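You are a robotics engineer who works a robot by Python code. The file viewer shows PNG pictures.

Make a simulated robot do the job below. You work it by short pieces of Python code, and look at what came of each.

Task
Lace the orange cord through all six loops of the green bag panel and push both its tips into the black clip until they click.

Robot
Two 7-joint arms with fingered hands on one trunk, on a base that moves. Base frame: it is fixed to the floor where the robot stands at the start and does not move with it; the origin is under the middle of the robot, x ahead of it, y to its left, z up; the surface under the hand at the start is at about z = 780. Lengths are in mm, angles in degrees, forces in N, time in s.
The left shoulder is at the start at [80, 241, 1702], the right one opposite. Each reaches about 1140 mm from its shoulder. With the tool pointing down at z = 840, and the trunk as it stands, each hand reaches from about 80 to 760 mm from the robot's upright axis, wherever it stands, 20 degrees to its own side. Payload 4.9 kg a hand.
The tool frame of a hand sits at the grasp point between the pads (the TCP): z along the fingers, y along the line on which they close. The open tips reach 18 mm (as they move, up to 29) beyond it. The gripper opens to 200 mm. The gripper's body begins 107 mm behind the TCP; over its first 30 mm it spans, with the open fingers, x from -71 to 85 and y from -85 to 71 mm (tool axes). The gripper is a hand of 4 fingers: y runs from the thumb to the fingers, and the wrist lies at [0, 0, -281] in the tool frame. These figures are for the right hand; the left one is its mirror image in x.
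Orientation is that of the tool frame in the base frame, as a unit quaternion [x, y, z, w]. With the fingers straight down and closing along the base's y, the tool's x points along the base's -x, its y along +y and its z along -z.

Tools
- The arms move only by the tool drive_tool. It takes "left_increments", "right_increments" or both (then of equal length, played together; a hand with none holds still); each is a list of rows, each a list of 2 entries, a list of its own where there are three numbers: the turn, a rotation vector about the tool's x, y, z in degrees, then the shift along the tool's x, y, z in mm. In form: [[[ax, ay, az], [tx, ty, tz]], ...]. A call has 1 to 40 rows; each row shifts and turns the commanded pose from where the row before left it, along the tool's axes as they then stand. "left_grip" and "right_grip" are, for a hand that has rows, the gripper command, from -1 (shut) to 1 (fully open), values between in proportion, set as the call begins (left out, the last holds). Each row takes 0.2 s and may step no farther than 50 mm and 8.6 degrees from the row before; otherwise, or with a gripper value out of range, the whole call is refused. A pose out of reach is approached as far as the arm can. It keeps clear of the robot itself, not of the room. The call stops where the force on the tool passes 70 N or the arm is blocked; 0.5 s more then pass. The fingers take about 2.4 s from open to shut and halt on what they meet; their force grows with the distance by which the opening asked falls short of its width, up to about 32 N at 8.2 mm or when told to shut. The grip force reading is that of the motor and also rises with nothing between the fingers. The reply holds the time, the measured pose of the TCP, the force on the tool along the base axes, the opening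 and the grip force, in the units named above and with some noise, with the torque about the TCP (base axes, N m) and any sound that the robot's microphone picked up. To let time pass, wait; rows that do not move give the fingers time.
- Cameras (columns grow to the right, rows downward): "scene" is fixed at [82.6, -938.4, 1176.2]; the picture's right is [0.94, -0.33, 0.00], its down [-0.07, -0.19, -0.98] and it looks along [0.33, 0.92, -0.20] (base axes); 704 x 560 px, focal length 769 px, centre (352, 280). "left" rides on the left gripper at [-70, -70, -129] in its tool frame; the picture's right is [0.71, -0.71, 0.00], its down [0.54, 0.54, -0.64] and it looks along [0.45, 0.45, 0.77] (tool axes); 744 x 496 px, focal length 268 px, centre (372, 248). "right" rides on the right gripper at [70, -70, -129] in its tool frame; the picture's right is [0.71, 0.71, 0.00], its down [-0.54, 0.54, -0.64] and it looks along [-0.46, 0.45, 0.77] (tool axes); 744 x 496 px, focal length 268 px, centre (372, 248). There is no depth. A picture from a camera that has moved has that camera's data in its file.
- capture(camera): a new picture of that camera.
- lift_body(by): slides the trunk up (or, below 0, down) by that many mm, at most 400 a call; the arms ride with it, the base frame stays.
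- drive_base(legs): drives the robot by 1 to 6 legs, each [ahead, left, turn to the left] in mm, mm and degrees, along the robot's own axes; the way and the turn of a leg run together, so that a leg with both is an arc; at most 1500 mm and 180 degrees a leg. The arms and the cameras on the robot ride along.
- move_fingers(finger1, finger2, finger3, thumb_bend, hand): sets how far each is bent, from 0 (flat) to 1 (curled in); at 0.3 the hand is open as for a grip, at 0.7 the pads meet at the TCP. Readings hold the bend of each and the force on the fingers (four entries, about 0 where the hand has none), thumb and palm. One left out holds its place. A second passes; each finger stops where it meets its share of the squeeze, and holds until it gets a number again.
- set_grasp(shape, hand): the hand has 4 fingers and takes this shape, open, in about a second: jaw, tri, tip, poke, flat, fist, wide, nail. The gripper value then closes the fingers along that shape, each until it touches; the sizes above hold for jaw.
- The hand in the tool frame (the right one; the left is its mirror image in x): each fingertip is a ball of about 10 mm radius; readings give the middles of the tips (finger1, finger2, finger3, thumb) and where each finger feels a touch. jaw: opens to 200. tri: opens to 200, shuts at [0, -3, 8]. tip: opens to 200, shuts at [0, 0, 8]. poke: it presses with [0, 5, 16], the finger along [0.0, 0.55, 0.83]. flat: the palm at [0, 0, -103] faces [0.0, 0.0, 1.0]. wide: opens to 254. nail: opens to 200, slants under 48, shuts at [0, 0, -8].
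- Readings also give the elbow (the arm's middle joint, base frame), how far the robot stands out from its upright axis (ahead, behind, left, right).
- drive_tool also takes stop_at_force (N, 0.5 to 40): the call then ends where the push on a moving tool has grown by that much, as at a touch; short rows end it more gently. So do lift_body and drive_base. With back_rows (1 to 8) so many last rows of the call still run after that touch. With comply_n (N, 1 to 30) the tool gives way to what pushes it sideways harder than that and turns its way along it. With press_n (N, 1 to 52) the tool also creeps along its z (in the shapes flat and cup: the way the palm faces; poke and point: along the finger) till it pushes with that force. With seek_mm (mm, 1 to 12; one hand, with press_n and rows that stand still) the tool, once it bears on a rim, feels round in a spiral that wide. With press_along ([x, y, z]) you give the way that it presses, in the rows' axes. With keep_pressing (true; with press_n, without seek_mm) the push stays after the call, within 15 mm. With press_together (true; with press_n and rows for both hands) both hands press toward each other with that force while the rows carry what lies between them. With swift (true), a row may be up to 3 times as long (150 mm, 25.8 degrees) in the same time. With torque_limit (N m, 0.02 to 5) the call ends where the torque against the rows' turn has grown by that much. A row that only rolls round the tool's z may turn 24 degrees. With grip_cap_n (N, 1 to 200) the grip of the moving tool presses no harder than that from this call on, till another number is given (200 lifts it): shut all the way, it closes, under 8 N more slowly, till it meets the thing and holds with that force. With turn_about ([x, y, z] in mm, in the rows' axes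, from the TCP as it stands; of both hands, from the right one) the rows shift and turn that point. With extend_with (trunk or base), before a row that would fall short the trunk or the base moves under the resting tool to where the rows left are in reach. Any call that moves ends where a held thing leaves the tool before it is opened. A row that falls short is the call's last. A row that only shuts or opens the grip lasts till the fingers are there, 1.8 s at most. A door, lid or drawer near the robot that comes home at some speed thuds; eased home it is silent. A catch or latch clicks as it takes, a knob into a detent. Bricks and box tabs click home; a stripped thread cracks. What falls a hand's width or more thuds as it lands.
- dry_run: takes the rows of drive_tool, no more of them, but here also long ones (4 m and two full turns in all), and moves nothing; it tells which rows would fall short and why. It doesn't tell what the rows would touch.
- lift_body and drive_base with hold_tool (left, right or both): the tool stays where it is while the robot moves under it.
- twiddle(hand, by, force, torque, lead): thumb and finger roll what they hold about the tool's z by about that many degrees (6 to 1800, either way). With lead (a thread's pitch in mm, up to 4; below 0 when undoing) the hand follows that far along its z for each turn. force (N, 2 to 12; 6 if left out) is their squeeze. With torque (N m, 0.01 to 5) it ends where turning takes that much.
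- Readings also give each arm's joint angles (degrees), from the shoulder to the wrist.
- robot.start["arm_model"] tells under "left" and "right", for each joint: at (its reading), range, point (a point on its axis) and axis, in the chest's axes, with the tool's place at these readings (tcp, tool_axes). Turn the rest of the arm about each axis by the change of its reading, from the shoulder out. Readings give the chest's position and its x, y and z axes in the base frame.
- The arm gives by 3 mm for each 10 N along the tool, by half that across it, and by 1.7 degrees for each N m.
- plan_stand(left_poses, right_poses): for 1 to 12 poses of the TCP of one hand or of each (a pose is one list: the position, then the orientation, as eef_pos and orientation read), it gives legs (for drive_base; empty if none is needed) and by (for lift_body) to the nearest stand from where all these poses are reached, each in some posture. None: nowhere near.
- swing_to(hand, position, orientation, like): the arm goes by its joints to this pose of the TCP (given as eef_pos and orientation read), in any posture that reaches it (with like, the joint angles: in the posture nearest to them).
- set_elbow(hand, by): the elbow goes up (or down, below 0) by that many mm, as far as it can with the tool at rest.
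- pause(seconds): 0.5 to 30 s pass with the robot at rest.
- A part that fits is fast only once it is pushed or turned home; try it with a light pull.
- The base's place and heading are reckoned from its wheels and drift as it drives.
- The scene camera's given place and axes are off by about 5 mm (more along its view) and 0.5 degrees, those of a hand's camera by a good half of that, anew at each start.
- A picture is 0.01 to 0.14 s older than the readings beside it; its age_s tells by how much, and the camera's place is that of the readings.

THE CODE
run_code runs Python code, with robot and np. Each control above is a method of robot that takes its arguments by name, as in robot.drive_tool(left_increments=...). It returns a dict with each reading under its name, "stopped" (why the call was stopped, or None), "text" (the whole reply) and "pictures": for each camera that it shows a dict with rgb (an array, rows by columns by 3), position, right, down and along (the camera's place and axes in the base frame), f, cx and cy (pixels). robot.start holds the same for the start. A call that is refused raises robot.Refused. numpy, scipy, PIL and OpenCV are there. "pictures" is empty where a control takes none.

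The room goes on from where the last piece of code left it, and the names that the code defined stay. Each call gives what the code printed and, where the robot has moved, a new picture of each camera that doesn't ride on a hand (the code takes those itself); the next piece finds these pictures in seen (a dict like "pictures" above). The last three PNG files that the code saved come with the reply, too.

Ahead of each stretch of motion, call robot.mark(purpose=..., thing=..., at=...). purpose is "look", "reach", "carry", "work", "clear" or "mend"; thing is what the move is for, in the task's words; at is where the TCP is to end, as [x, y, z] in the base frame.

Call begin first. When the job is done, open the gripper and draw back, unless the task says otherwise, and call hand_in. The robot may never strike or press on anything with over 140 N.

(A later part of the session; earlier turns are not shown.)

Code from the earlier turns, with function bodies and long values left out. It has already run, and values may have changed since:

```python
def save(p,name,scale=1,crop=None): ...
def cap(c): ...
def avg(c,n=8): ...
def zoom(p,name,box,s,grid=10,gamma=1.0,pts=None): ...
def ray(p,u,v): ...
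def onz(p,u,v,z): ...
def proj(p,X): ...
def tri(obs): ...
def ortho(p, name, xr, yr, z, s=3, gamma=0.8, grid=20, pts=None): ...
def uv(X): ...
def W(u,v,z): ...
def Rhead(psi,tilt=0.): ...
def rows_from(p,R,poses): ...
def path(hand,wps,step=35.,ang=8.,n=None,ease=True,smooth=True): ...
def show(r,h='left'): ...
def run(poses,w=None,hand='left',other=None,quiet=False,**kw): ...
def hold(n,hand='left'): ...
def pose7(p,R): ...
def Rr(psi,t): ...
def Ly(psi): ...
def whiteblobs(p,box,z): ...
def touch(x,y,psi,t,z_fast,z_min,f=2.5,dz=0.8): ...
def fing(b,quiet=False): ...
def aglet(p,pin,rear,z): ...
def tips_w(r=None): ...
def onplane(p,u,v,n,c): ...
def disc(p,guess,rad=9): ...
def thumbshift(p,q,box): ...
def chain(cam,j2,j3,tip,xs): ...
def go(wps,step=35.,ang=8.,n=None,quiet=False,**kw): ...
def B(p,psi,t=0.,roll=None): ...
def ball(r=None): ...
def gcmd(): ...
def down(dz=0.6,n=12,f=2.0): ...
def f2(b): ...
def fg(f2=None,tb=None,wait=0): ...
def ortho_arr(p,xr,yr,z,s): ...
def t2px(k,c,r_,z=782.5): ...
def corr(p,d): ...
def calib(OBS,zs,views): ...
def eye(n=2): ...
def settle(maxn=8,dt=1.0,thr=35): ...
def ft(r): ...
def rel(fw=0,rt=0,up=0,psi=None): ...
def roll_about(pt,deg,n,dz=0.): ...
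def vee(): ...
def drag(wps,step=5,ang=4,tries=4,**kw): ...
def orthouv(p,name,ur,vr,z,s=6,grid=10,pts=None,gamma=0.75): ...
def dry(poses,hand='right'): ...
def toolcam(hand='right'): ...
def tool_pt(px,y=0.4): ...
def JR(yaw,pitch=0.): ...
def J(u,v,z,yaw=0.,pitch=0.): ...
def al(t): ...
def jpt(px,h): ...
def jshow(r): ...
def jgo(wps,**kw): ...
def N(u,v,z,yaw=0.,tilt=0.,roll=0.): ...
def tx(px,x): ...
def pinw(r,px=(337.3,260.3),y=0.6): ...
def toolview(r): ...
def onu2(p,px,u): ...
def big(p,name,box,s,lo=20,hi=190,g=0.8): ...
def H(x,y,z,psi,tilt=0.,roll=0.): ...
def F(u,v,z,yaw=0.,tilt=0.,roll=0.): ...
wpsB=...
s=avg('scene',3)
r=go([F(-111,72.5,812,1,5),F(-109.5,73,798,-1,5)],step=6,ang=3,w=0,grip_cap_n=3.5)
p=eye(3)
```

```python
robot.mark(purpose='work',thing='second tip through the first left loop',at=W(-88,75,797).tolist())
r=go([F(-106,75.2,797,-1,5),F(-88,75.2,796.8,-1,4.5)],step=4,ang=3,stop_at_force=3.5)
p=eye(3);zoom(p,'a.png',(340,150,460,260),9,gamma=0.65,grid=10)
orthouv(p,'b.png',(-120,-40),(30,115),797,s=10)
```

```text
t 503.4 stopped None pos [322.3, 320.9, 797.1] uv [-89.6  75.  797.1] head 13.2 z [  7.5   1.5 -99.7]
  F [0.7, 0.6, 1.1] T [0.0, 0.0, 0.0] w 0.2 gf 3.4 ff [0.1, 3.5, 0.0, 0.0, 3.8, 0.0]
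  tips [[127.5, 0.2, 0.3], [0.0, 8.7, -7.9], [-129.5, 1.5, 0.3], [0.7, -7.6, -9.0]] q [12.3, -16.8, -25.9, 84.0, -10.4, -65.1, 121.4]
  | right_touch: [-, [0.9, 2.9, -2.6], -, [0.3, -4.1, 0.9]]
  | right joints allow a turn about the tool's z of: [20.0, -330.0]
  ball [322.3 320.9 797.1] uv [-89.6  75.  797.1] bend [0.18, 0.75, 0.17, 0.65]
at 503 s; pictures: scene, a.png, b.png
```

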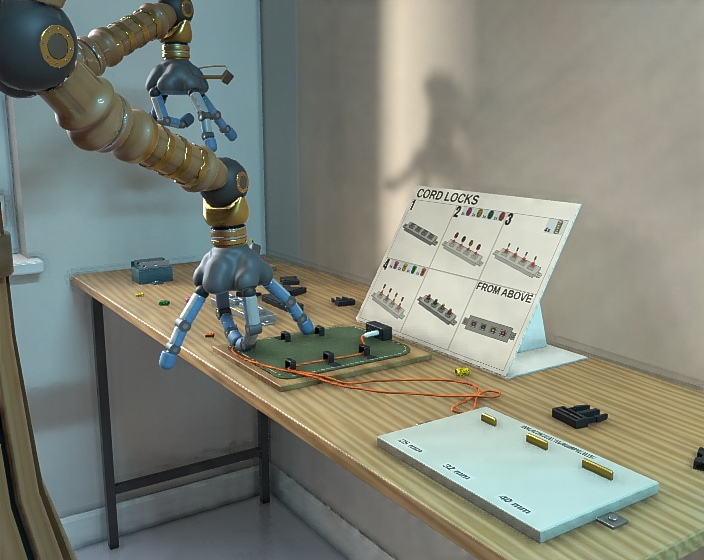

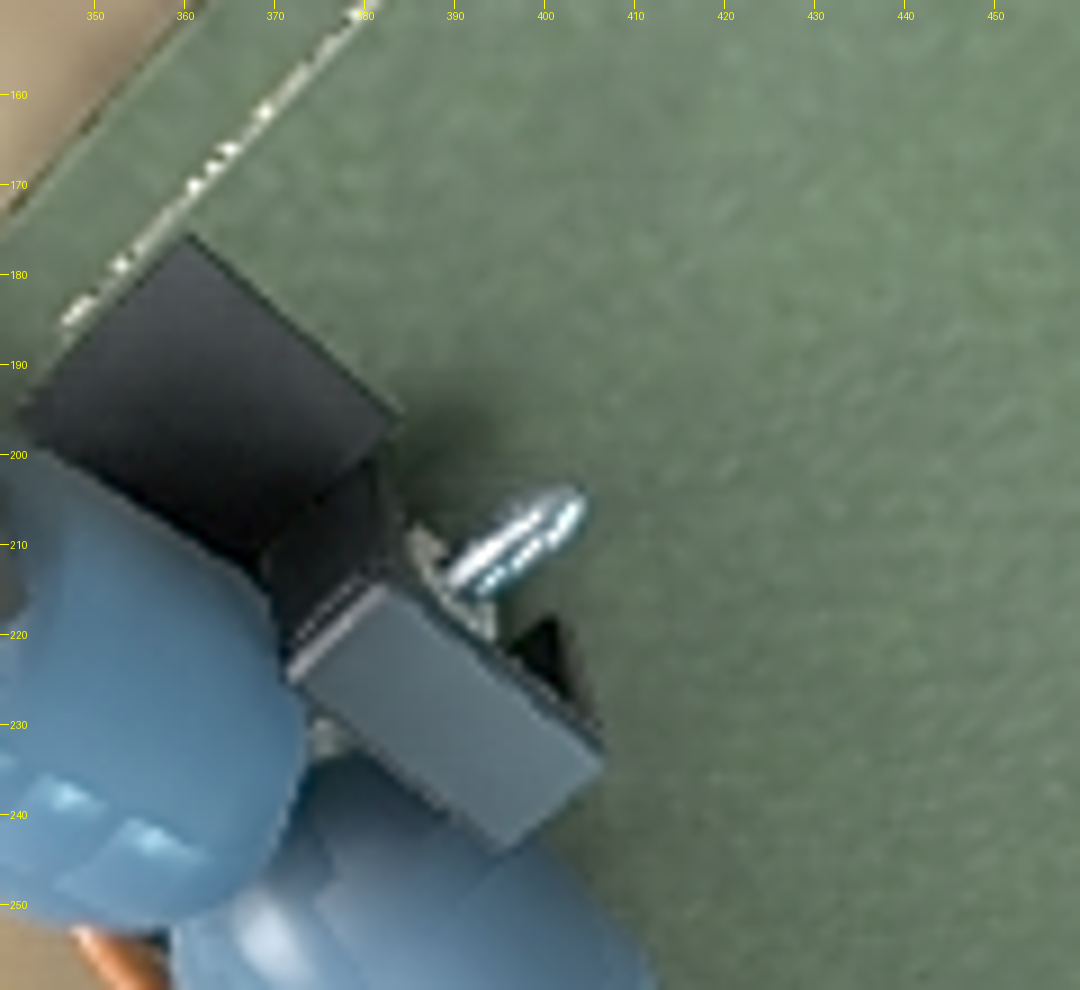

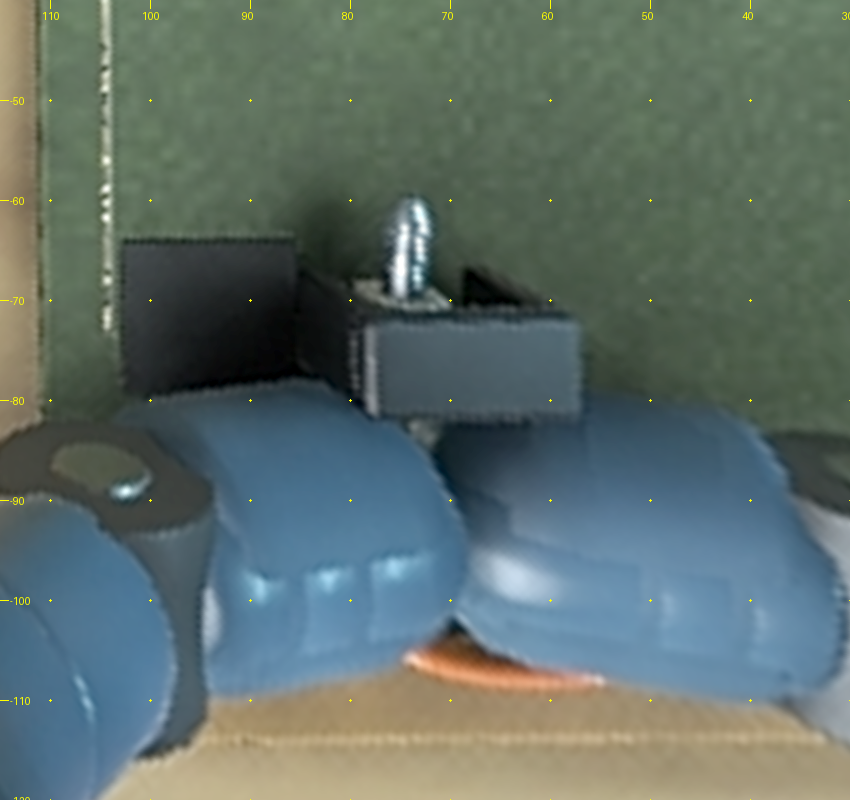

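```python
r=go([F(-87,75.2,796.6,-1,4.5)],step=4,quiet=True)
r=run(hold(1,'right'),hand='right',w=12,quiet=True)
r=go([F(-103.5,75.2,796.0,-1,4.5)],step=4)
p=eye(2);zoom(p,'a.png',(320,150,460,280),8,gamma=0.65,grid=10,pts=[proj(p,np.array(r['right_eef_pos']))])
orthouv(p,'b.png',(-130,-40),(30,115),796.5,s=10,pts=[r['right_eef_pos']])
```

```text
ball [326.1 321.4 797.1] uv [-85.8  74.5 797.1] bend [0.18, 0.75, 0.17, 0.65]
t 506.9 stopped None pos [309.7, 317.0, 796.0] uv [-102.8   74.3  796. ] head 13.2 z [  7.5   1.5 -99.7]
  F [0.7, 0.1, 0.0] T [-0.03, -0.01, -0.01] w 11.8 gf 0.0 ff [0.1, 0.1, 0.0, 0.0, 0.0, 0.0]
  tips [[145.6, 0.0, -12.7], [0.7, 15.9, -7.6], [-146.5, 0.4, -13.0], [-0.1, -14.9, -7.7]] q [12.1, -18.3, -25.8, 84.7, -11.1, -64.5, 121.7]
  | right joints allow a turn about the tool's z of: [10.0, -320.0]
  ball [309.7 317.  796. ] uv [-102.8   74.3  796. ] bend [0.0, 0.73, 0.0, 0.62]
at 507 s; pictures: scene, a.png, b.png
```

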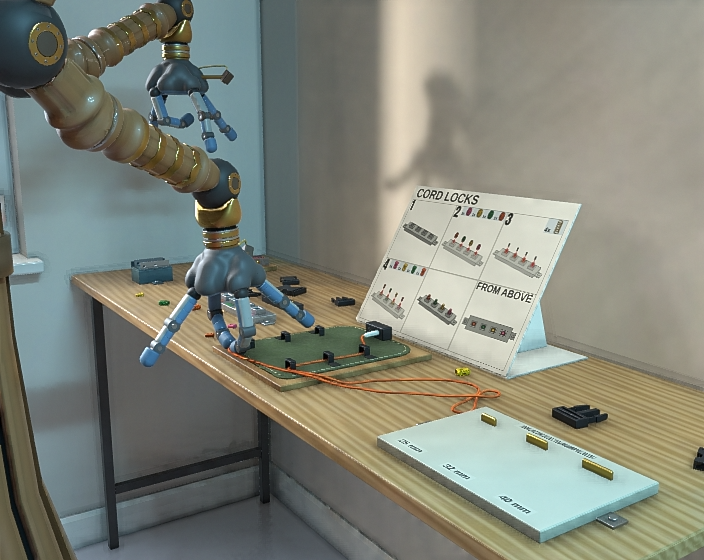

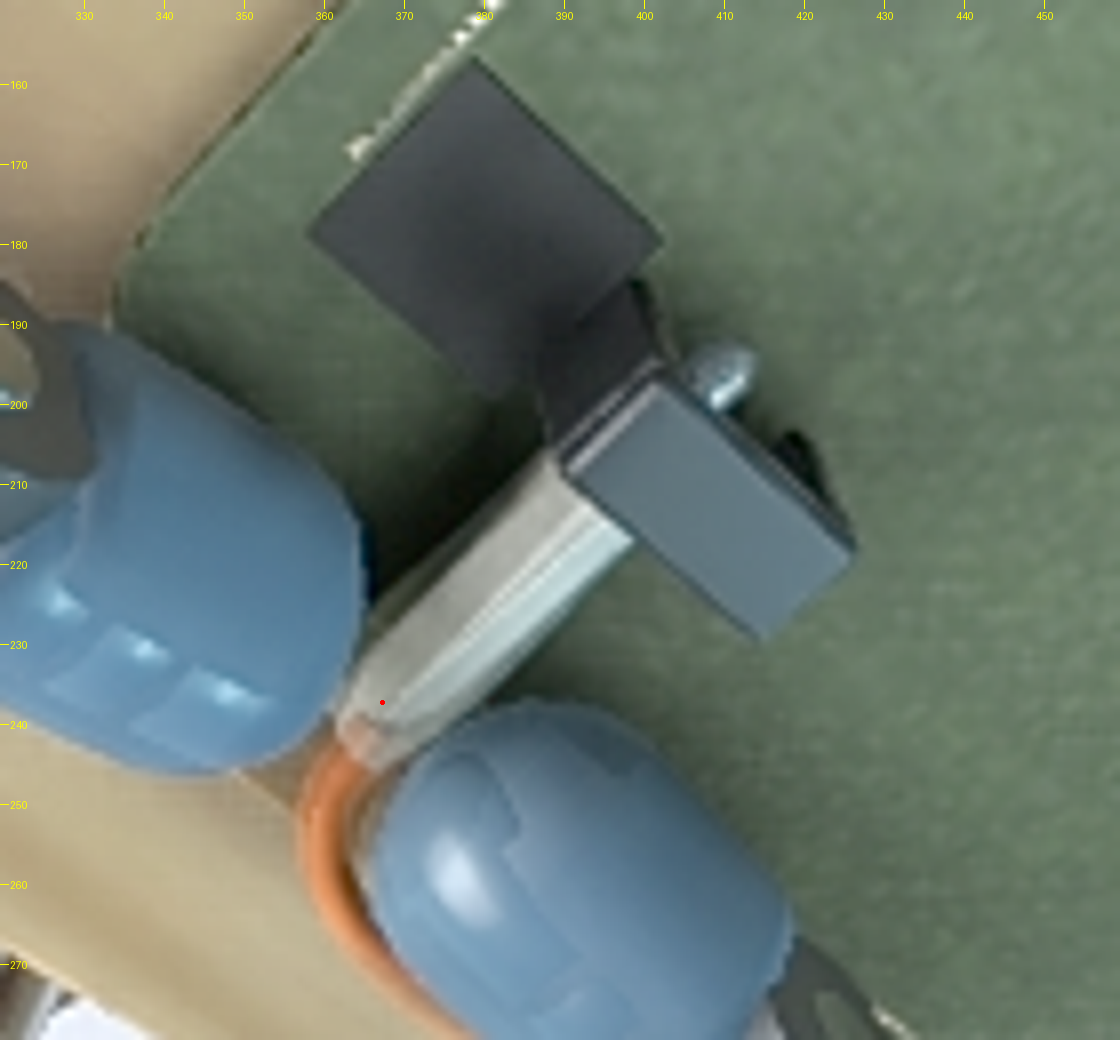

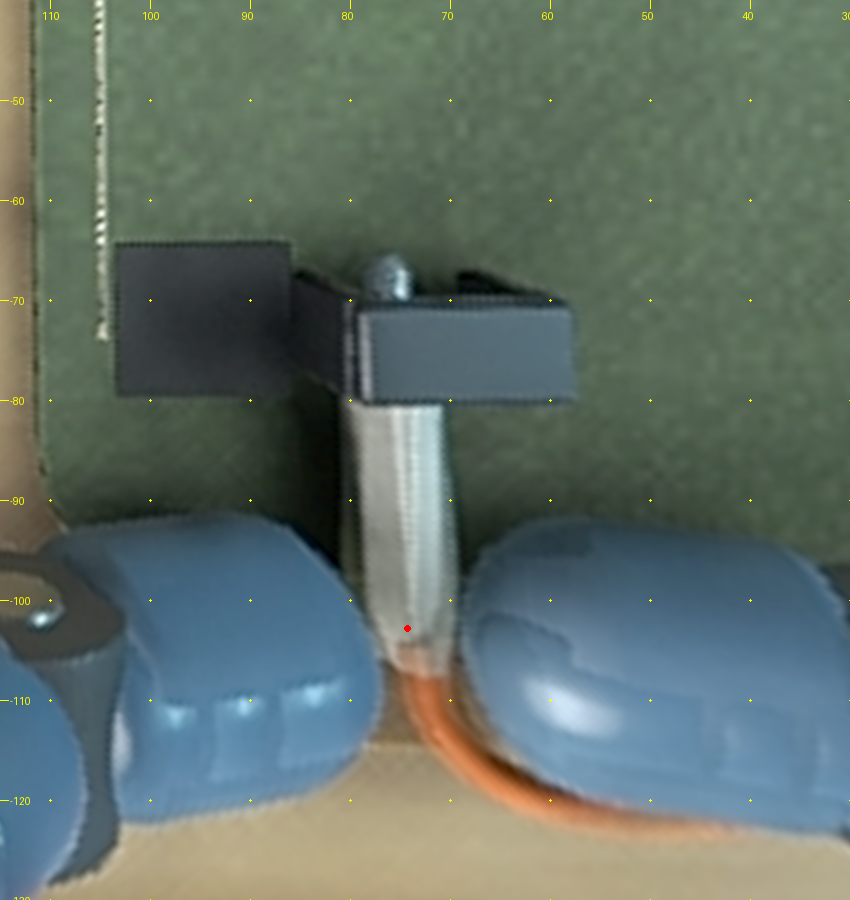

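```python
r=go([F(-103,75,800.3,-1,4.5),F(-109,74,800.3,-1,4.5),F(-109.5,73.8,796.0,-1,4.5)],step=3.5)
p=eye(1);zoom(p,'a.png',(320,150,460,280),8,gamma=0.65,grid=10,pts=[proj(p,np.array(r['right_eef_pos']))])
orthouv(p,'b.png',(-130,-40),(30,115),796.5,s=10,pts=[r['right_eef_pos']])
```

```text
t 510.8 stopped None pos [304.6, 314.1, 796.2] uv [-108.5   72.7  796.2] head 13.2 z [  7.5   1.5 -99.7]
  F [0.3, -0.7, 0.2] T [-0.01, 0.0, -0.01] w 11.9 gf 0.0 ff [0.0, 0.0, 0.1, 0.1, 0.0, 0.0]
  tips [[145.6, 0.0, -12.7], [0.7, 15.9, -7.6], [-146.5, 0.4, -13.0], [-0.1, -14.9, -7.7]] q [12.1, -19.0, -25.6, 85.2, -11.3, -64.3, 121.5]
  | right joints allow a turn about the tool's z of: [10.0, -320.0]
  ball [304.6 314.1 796.2] uv [-108.5   72.7  796.2] bend [0.0, 0.73, 0.0, 0.62]
at 511 s; pictures: scene, a.png, b.png
```

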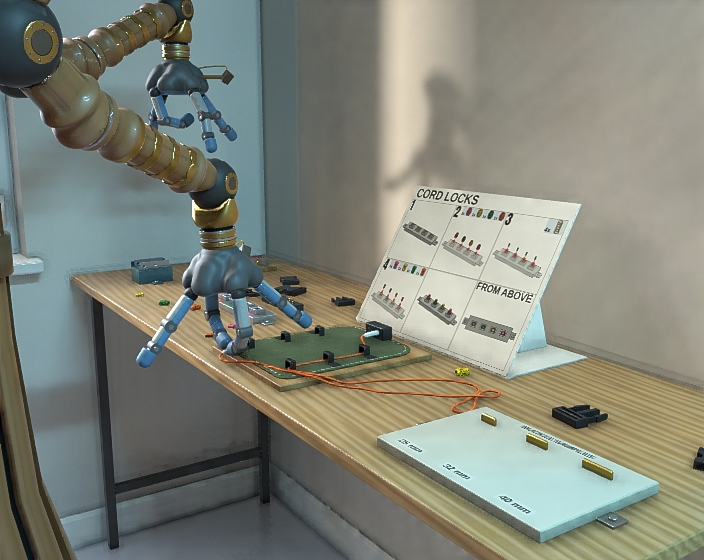

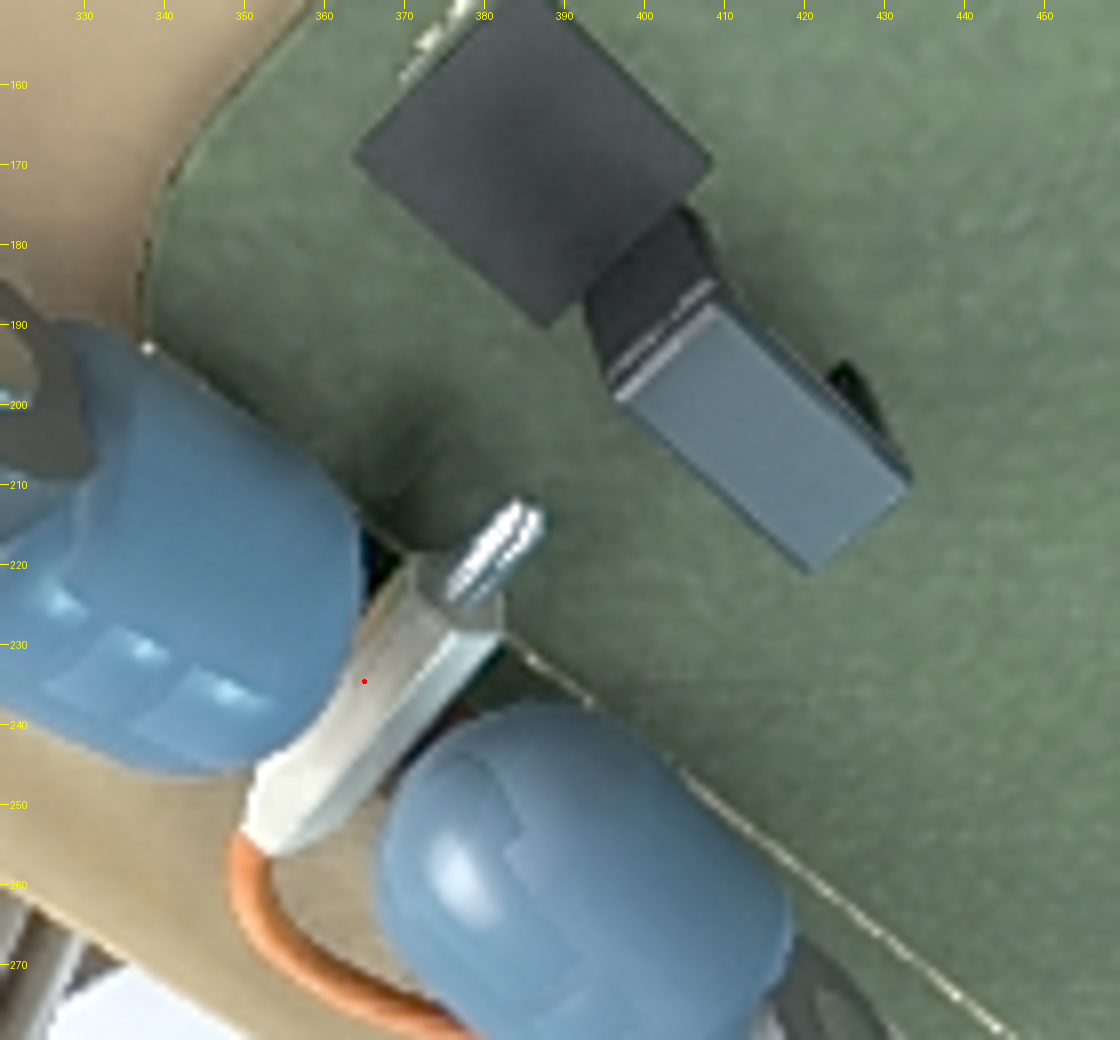

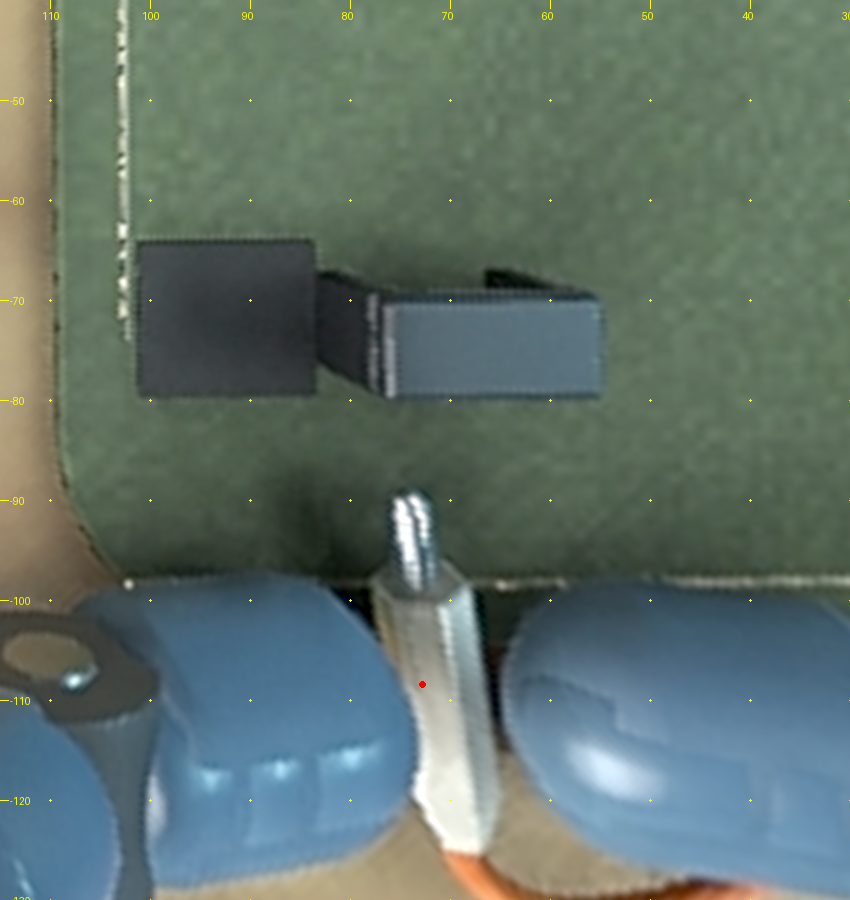

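```python
p=eye(3);zoom(p,'a.png',(320,190,440,300),9,gamma=0.75,grid=10)
s=avg('scene',8);zoom(s,'c.png',(200,315,300,385),12,gamma=0.8)
def fit2(p,pa,pb,L,zs):
    for z in zs:
        a=onz(p,*pa,z);o,d=ray(p,*pb);d=d/np.linalg.norm(d);t=(a-o)@d;h=L*L-np.sum((o+d*t-a)**2)
        if h>=0:
            for sg in [1,-1]: b=o+d*(t+sg*np.sqrt(h));print(z,uv(a),uv(b))
        else: print(z,'too short',uv(a),uv(o+d*t))
fit2(p,(377.5,224),(353,254),31.5,[796,798,800])
```

```text
796 [-98.2  72.3 796. ] [-128.1   64.7  789.5]
796 [-98.2  72.3 796. ] [-108.2   83.   823.9]
798 [-97.5  73.4 798. ] [-127.2   65.6  791. ]
798 [-97.5  73.4 798. ] [-107.    84.2  826. ]
800 [-96.7  74.4 800. ] [-126.3   66.4  792.6]
800 [-96.7  74.4 800. ] [-105.8   85.3  828.1]
at 511 s; pictures: a.png, c.png
```

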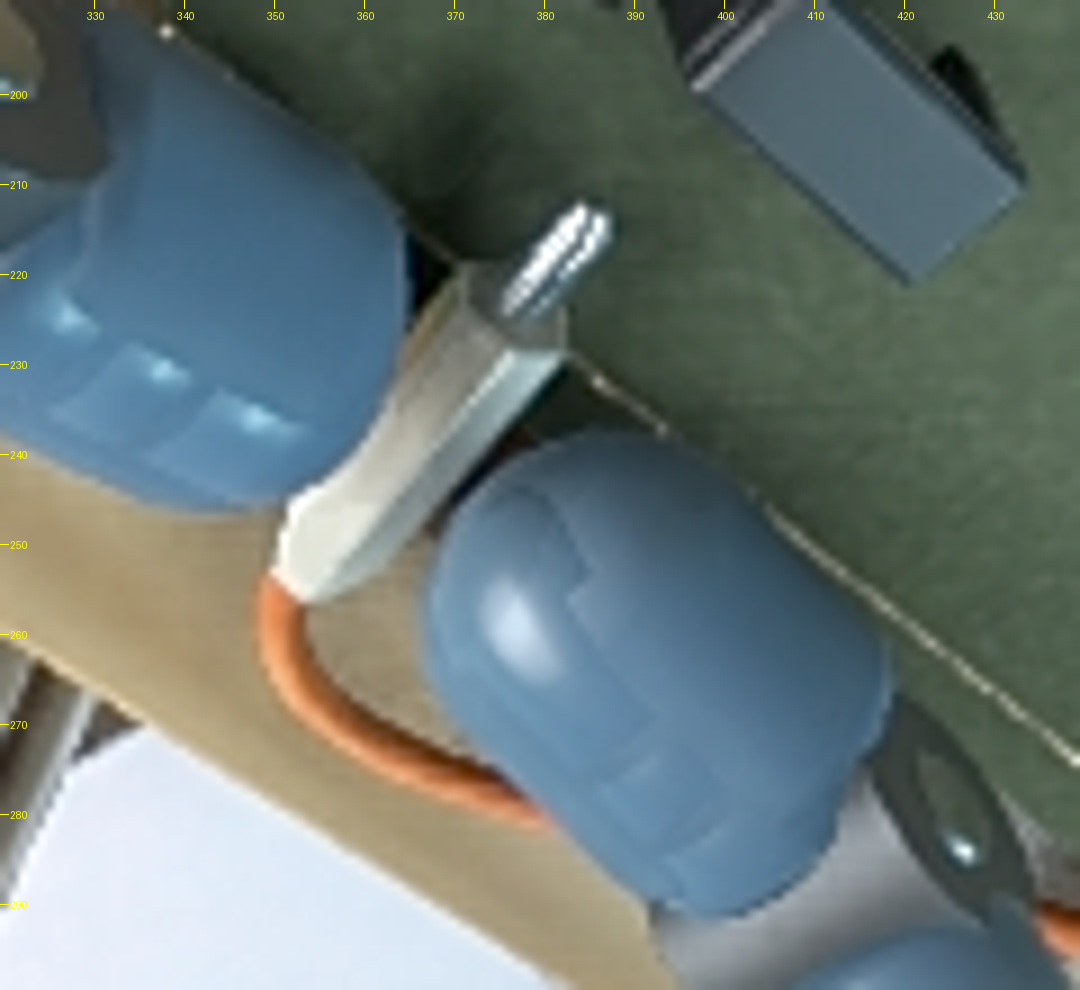

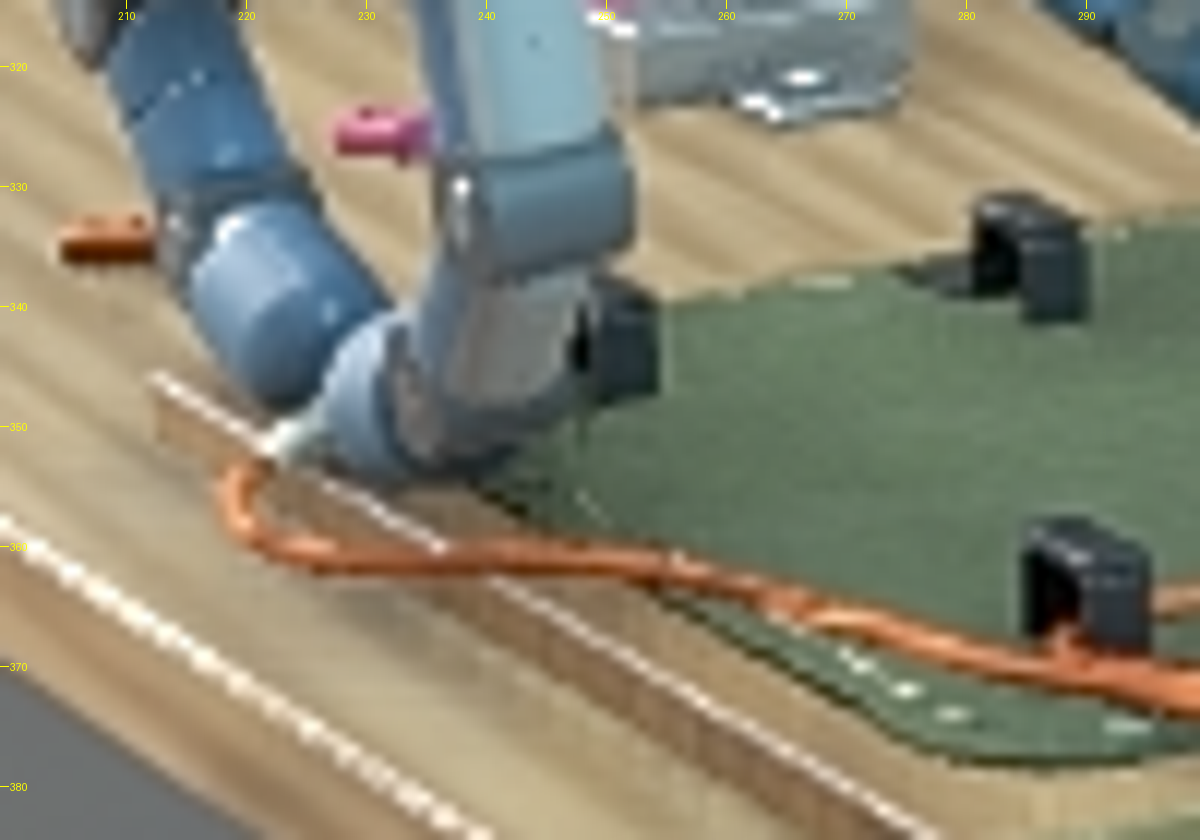

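```python
robot.mark(purpose='mend',thing='second tip of the orange cord',at=W(-109,71.5,795).tolist())
r=go([F(-109.8,72,794.6,2,4.5)],step=3.5,quiet=True,w=12)
r=run(hold(3,'right'),hand='right',w=0,grip_cap_n=3)
p=eye(2);zoom(p,'a.png',(320,190,440,300),9,gamma=0.75,grid=10)
```

```text
ball [305.2 312.4 794.8] uv [-108.3   70.9  794.8] bend [0.0, 0.73, 0.0, 0.62]
t 512.9 stopped None pos [305.0, 312.5, 795.3] uv [-108.5   71.1  795.3] head 16.5 z [  7.4   1.7 -99.7]
  F [0.7, 0.6, 1.9] T [0.01, 0.0, 0.01] w 0.9 gf 2.5 ff [0.1, 3.3, 0.0, 0.0, 3.4, 0.0]
  tips [[132.5, -0.2, -4.0], [-0.5, 10.8, -7.7], [-133.3, 0.4, -3.0], [0.2, -9.5, -8.0]] q [11.3, -19.0, -24.8, 85.2, -10.9, -64.2, 118.4]
  | right_touch: [-, [-0.7, 3.3, -2.9], -, [2.1, -3.1, -3.9]]
  | right joints allow a turn about the tool's z of: [10.0, -340.0]
at 513 s; pictures: scene, a.png
```

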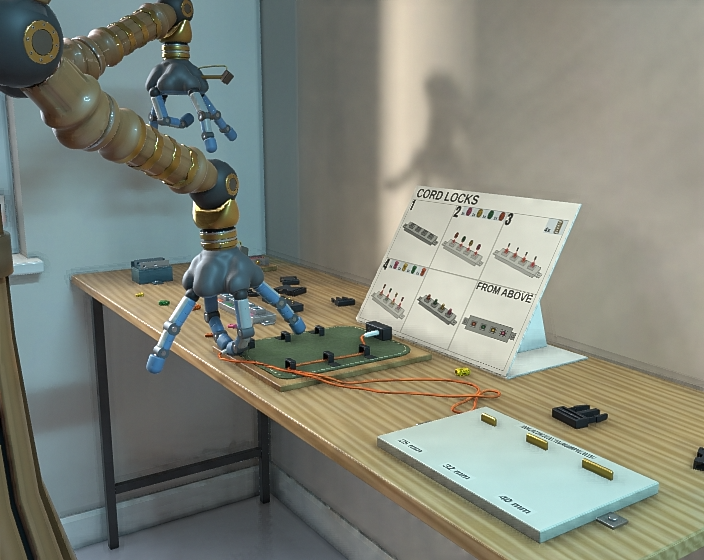

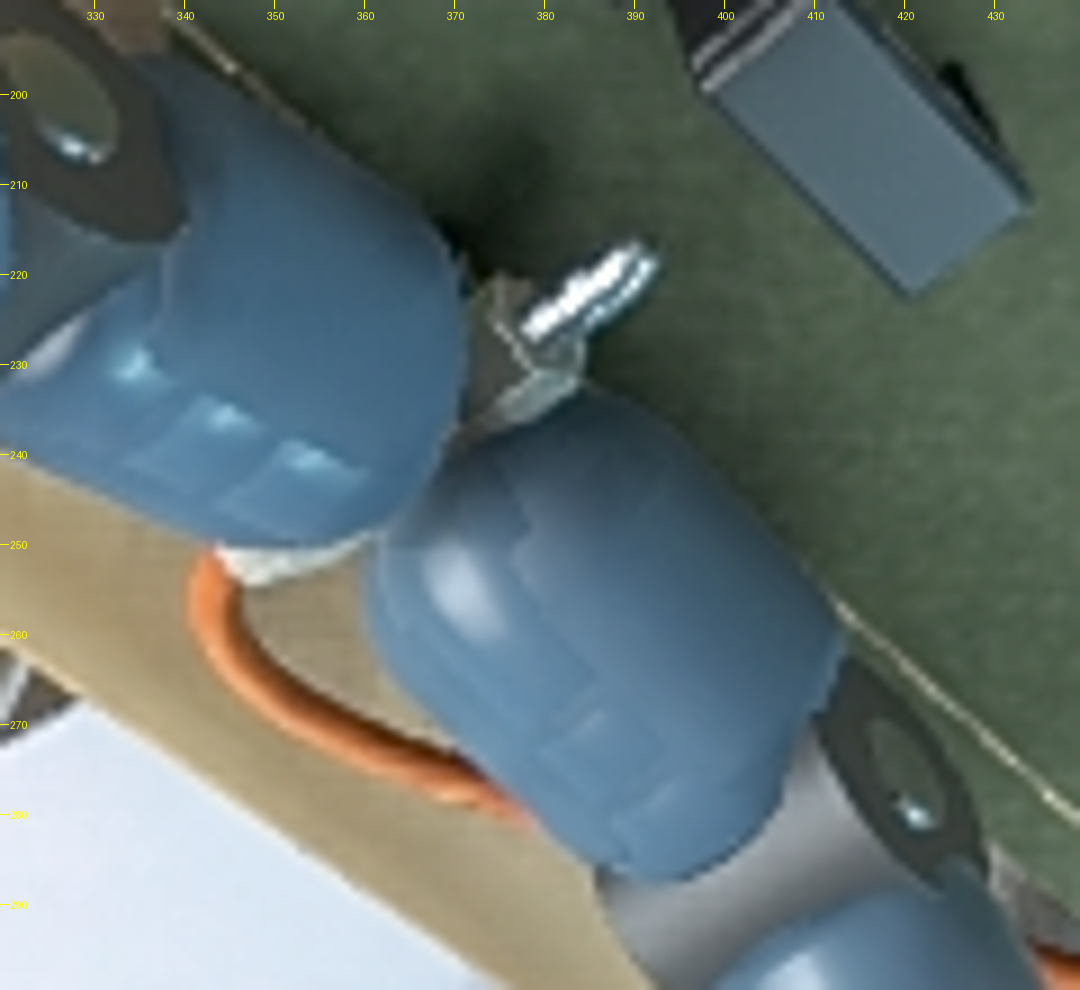

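```python
for nm,px,z in [('pink',(232,326),785),('orange',(208,334.5),784),('traybr',(268,324),782),('traycorner',(252,322),781),('tray2',(274,320),781)]: print(nm,uv(onz(s,*px,z)))
r=go([F(-108,72,798.5,10,4.5),F(-105,71,798.5,40,4),F(-105,71,796,45,3.5)],step=3,ang=6)
p=eye(2);zoom(p,'a.png',(300,170,440,300),8,gamma=0.75,grid=10)
s=avg('scene',4);zoom(s,'c.png',(190,315,300,385),11,gamma=0.8)
```

```text
pink [-18.  262.7 785. ]
orange [-80.7 234.2 784. ]
traybr [ 53.3 247.4 782. ]
traycorner [ 35.4 282.8 781. ]
tray2 [ 80.1 272.5 781. ]
t 515.3 stopped None pos [309.3, 312.2, 796.4] uv [-104.4   69.7  796.4] head 59.4 z [  3.4   4.9 -99.8]
  F [0.3, 0.3, 1.2] T [-0.01, 0.02, 0.01] w 0.4 gf 3.5 ff [0.0, 2.5, 0.0, 0.0, 2.7, 0.0]
  tips [[131.7, 0.1, -2.0], [-0.5, 10.8, -7.7], [-132.2, 0.0, -1.1], [0.2, -9.5, -8.0]] q [0.9, -17.2, -17.0, 85.3, -4.7, -65.4, 76.0]
  | right_touch: [-, [1.0, 3.1, -3.6], -, [1.2, -3.6, -3.1]]
  | right joints allow a turn about the tool's z of: [60.0, -270.0]
  ball [309.3 312.2 796.4] uv [-104.4   69.7  796.4] bend [0.15, 0.75, 0.15, 0.65]
at 515 s; pictures: scene, a.png, c.png
```

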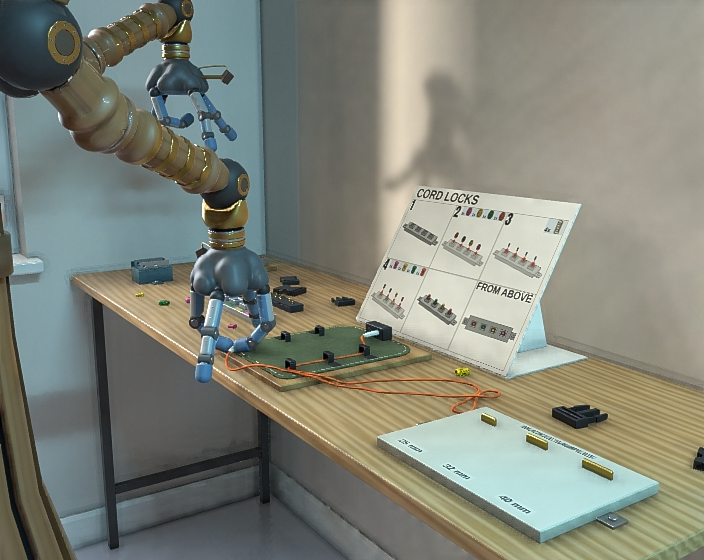

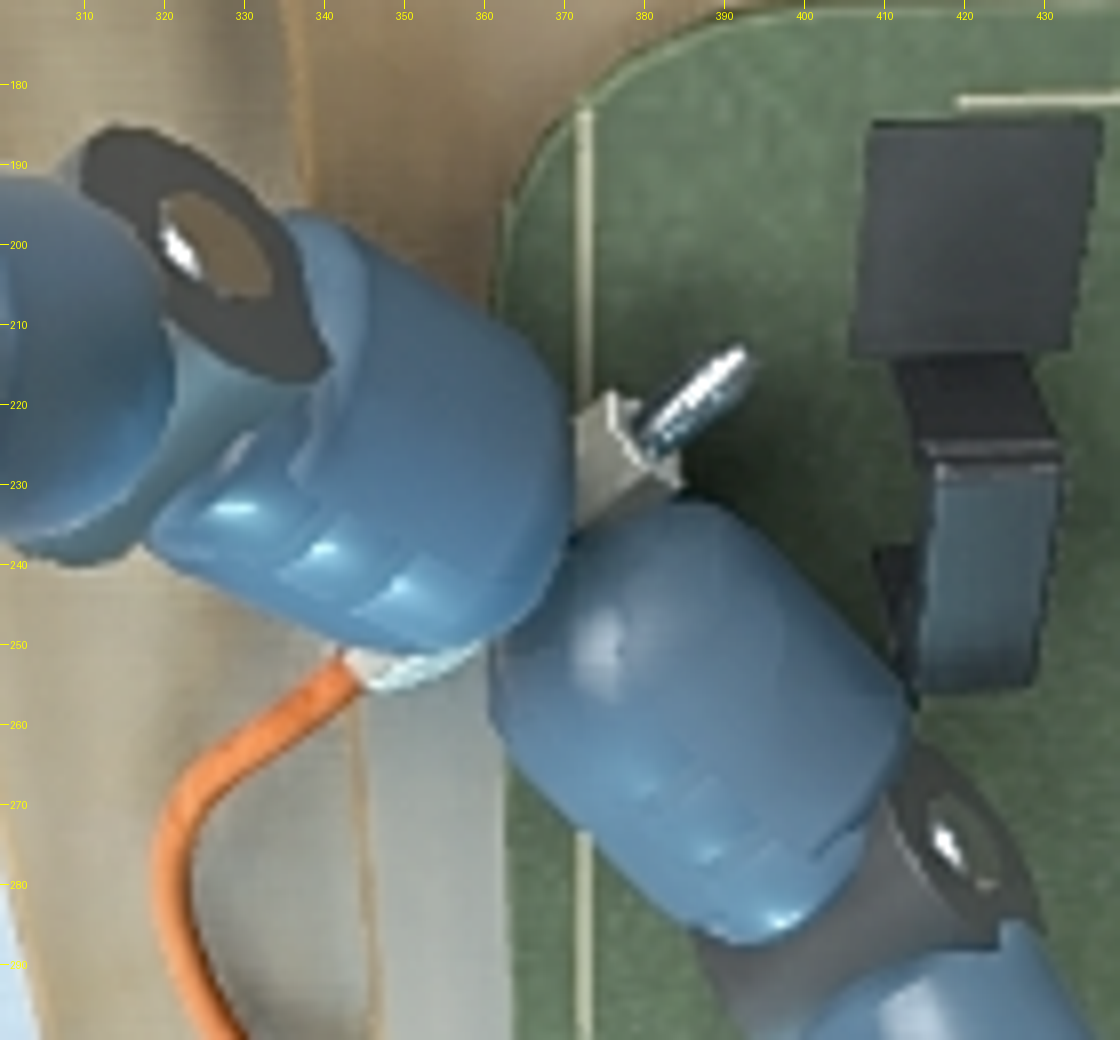

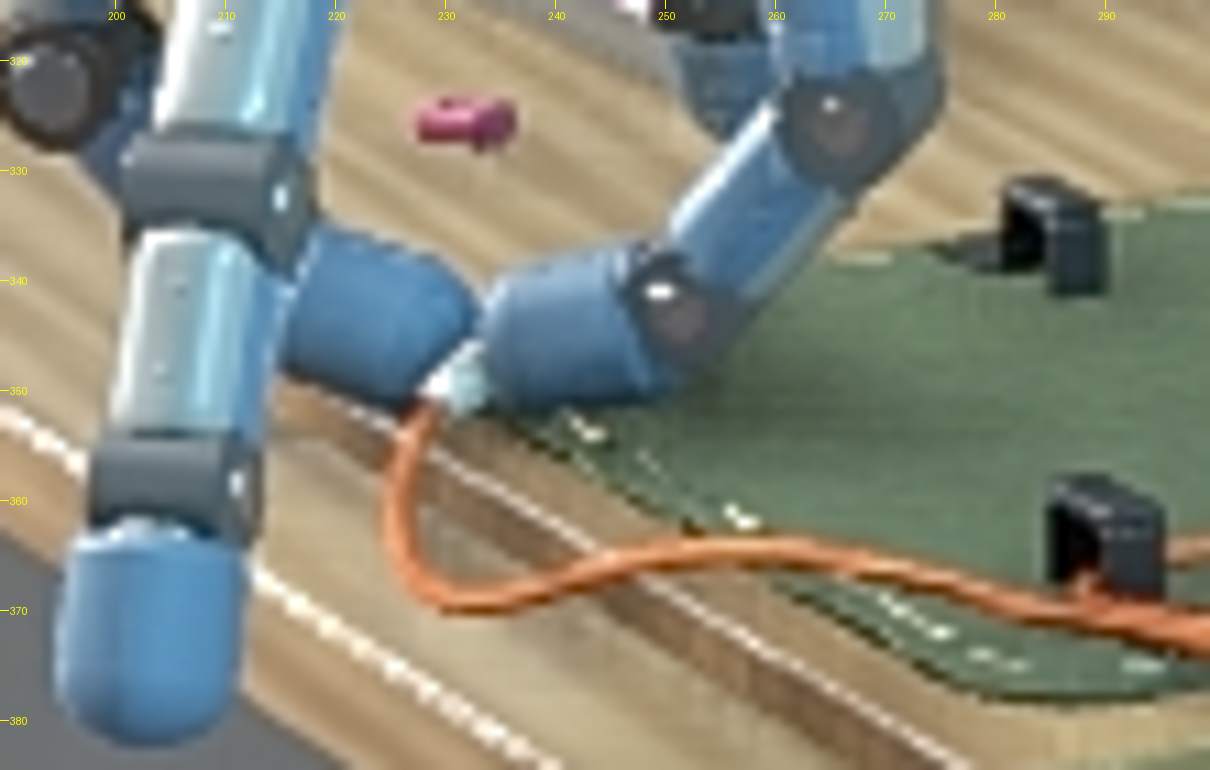

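```python
r=run(hold(1,'right'),hand='right',w=12,quiet=True)
p=eye(1);zoom(p,'c.png',(300,170,440,300),8,gamma=0.75,grid=10)
r=go([F(-114.5,61.5,795,45,3.5)],step=4)
p=eye(1);zoom(p,'a.png',(300,170,440,300),8,gamma=0.75,grid=10,pts=[proj(p,np.array(r['right_eef_pos']))])
orthouv(p,'b.png',(-150,-60),(20,110),795.5,s=10,pts=[r['right_eef_pos']])
```

```text
t 518.1 stopped None pos [303.1, 300.8, 796.0] uv [-113.2   60.2  796. ] head 59.4 z [  3.1   5.  -99.8]
  F [0.5, -0.2, 0.6] T [-0.03, -0.01, 0.02] w 11.9 gf 0.1 ff [0.0, 0.0, 0.0, 0.0, 0.1, 0.0]
  tips [[145.8, 0.3, -13.0], [-0.3, 15.6, -8.7], [-145.7, 0.5, -13.3], [0.0, -14.7, -8.2]] q [0.9, -18.8, -16.0, 86.4, -4.8, -64.9, 75.0]
  | right joints allow a turn about the tool's z of: [50.0, -290.0]
  ball [303.1 300.8 796. ] uv [-113.2   60.2  796. ] bend [0.0, 0.73, 0.0, 0.62]
at 518 s; pictures: scene, c.png, a.png, b.png
```

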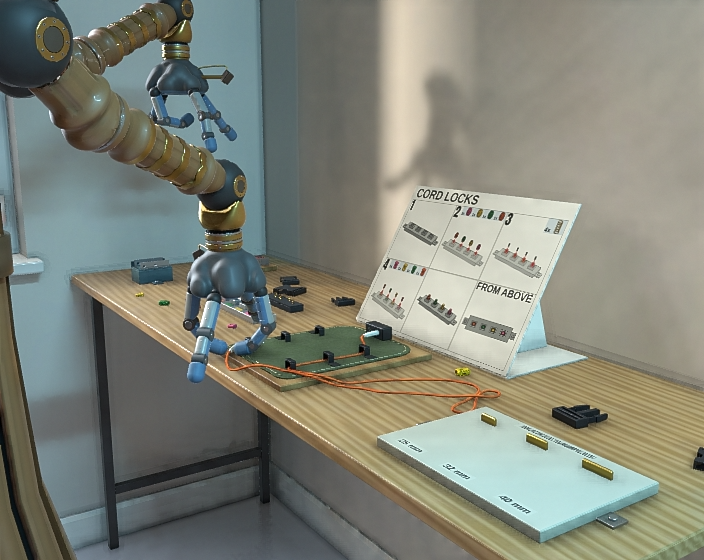

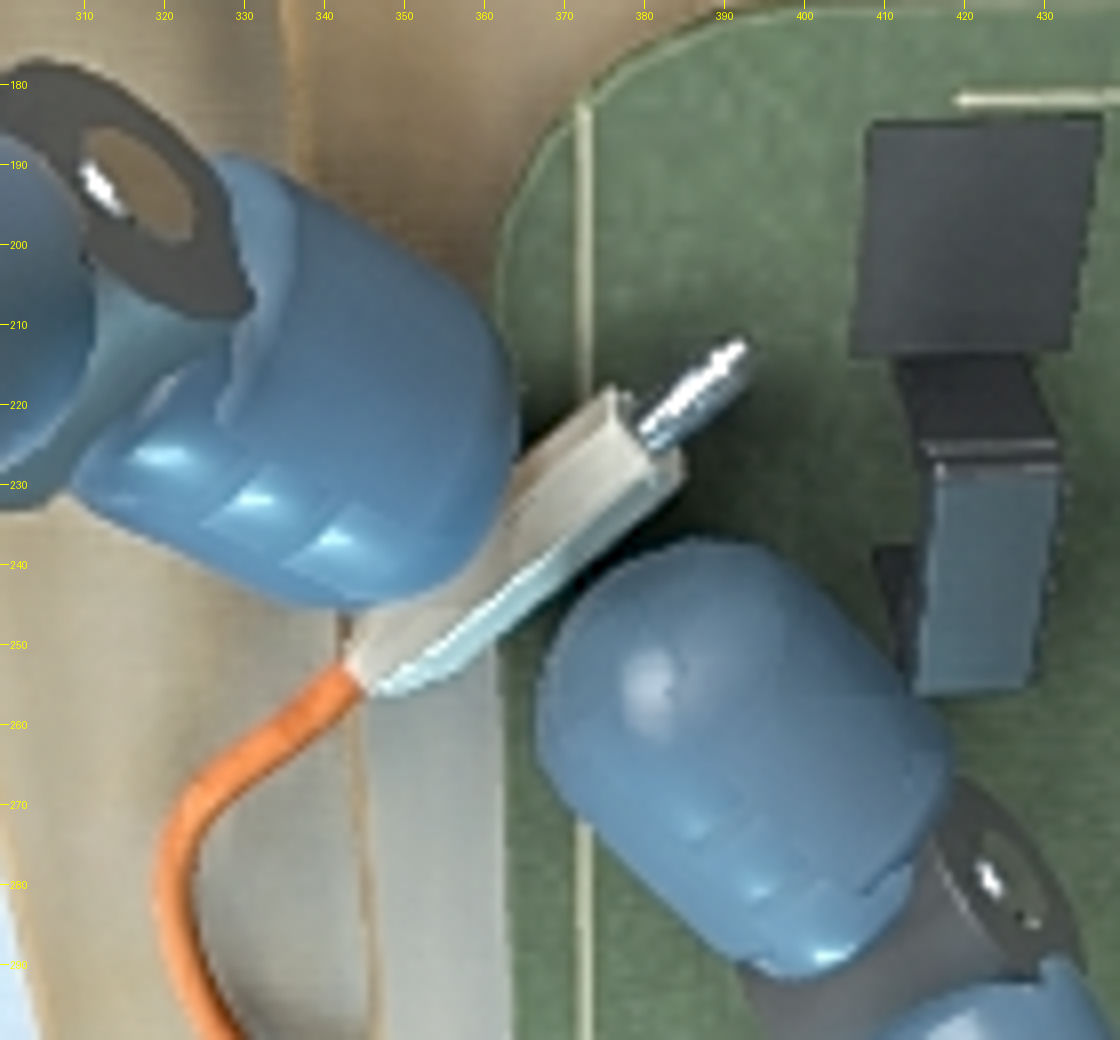

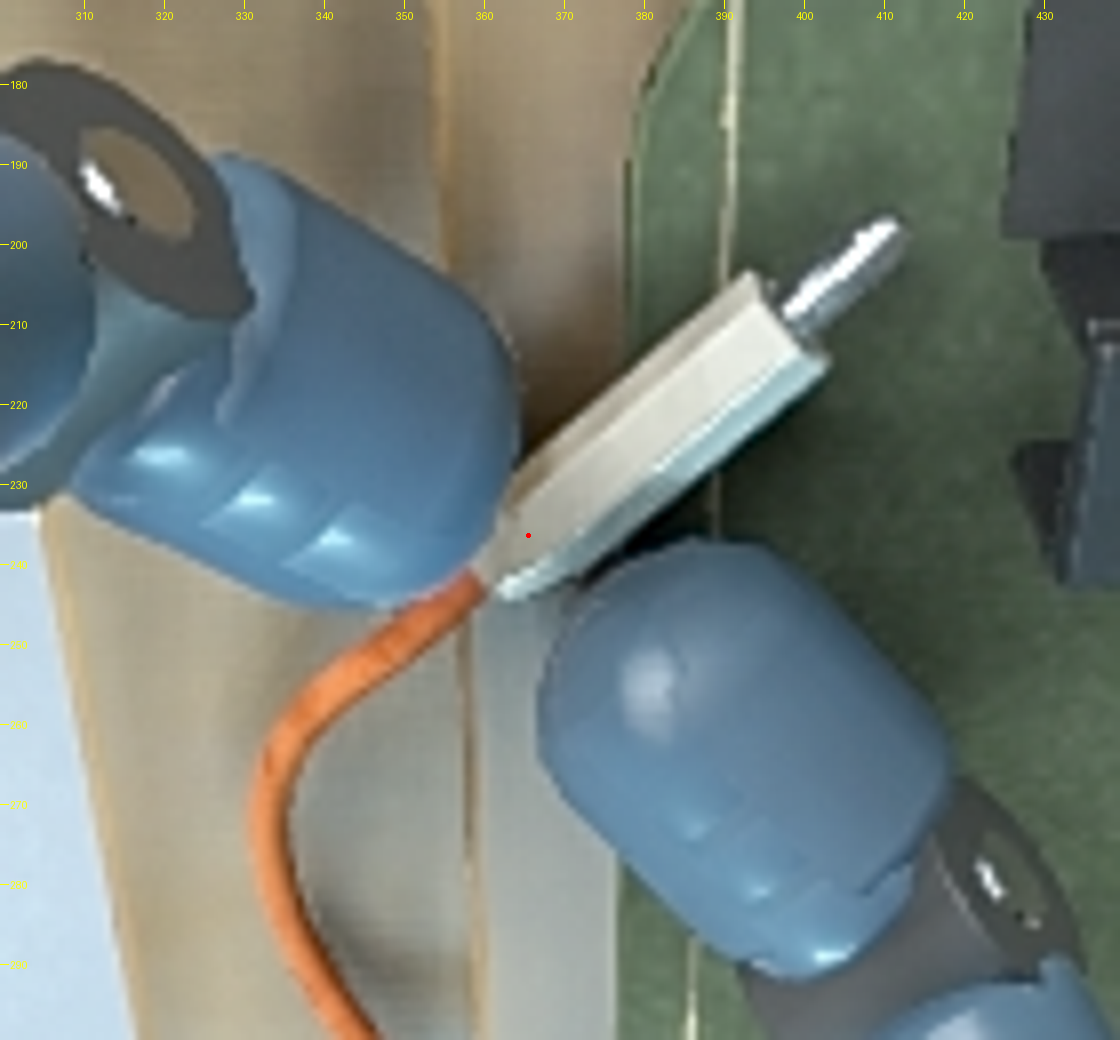

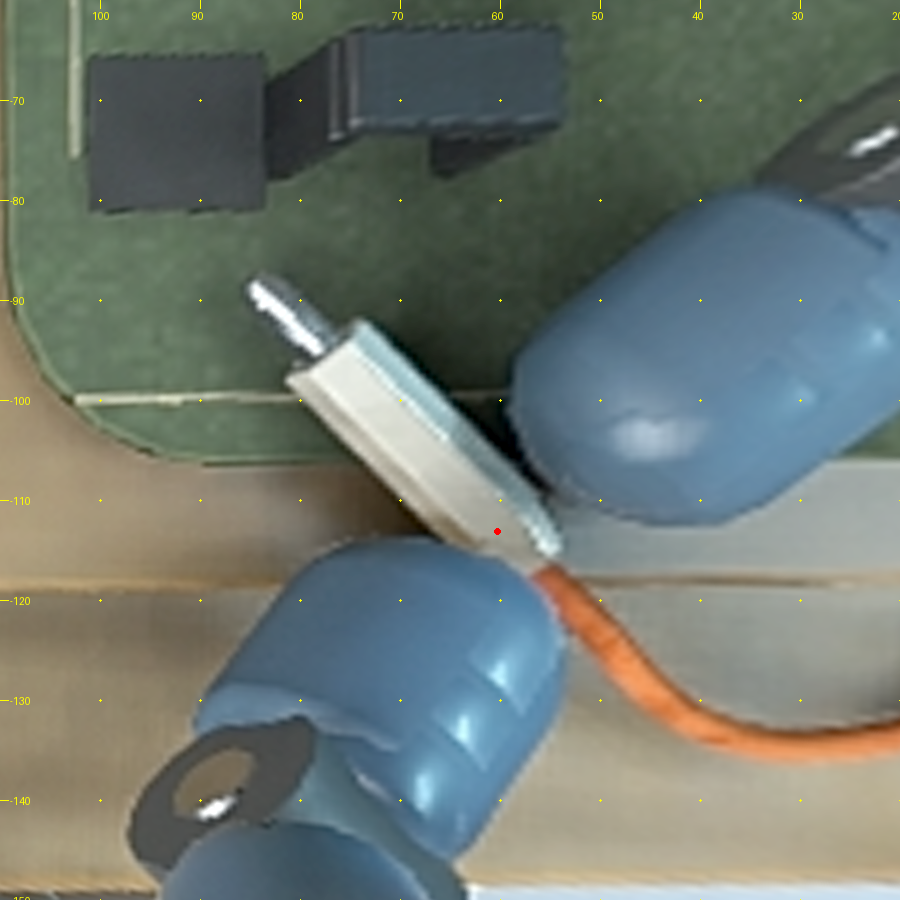

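```python
robot.mark(purpose='reach',thing='second tip of the orange cord',at=W(-114,59.5,795).tolist())
r=go([F(-115.2,60.7,794.0,45,3.5)],step=4,quiet=True)
r=run(hold(3,'right'),hand='right',w=0,grip_cap_n=3)
p=eye(2);zoom(p,'a.png',(300,170,440,300),8,gamma=0.75,grid=10,pts=[proj(p,np.array(r['right_eef_pos']))])
```

```text
ball [303.5 300.  792. ] uv [-113.    59.3  792. ] bend [0.0, 0.73, 0.0, 0.62]
t 520.5 stopped None pos [303.2, 299.7, 791.6] uv [-113.4   59.1  791.6] head 59.2 z [  3.6   5.  -99.8]
  F [0.2, 0.1, 1.4] T [0.01, -0.02, 0.01] w 0.0 gf 3.0 ff [0.0, 4.9, 0.1, 0.0, 3.7, 0.0]
  tips [[140.5, -0.4, -7.8], [0.0, 6.0, -8.3], [-138.6, -0.2, -7.4], [-0.1, -10.5, -7.7]] q [1.0, -18.8, -15.9, 86.2, -4.8, -64.6, 74.9]
  | right_touch: [-, [5.0, 1.1, 0.0], -, [5.4, -4.9, -2.0]]
  | right joints allow a turn about the tool's z of: [50.0, -290.0]
at 521 s; pictures: scene, a.png
```

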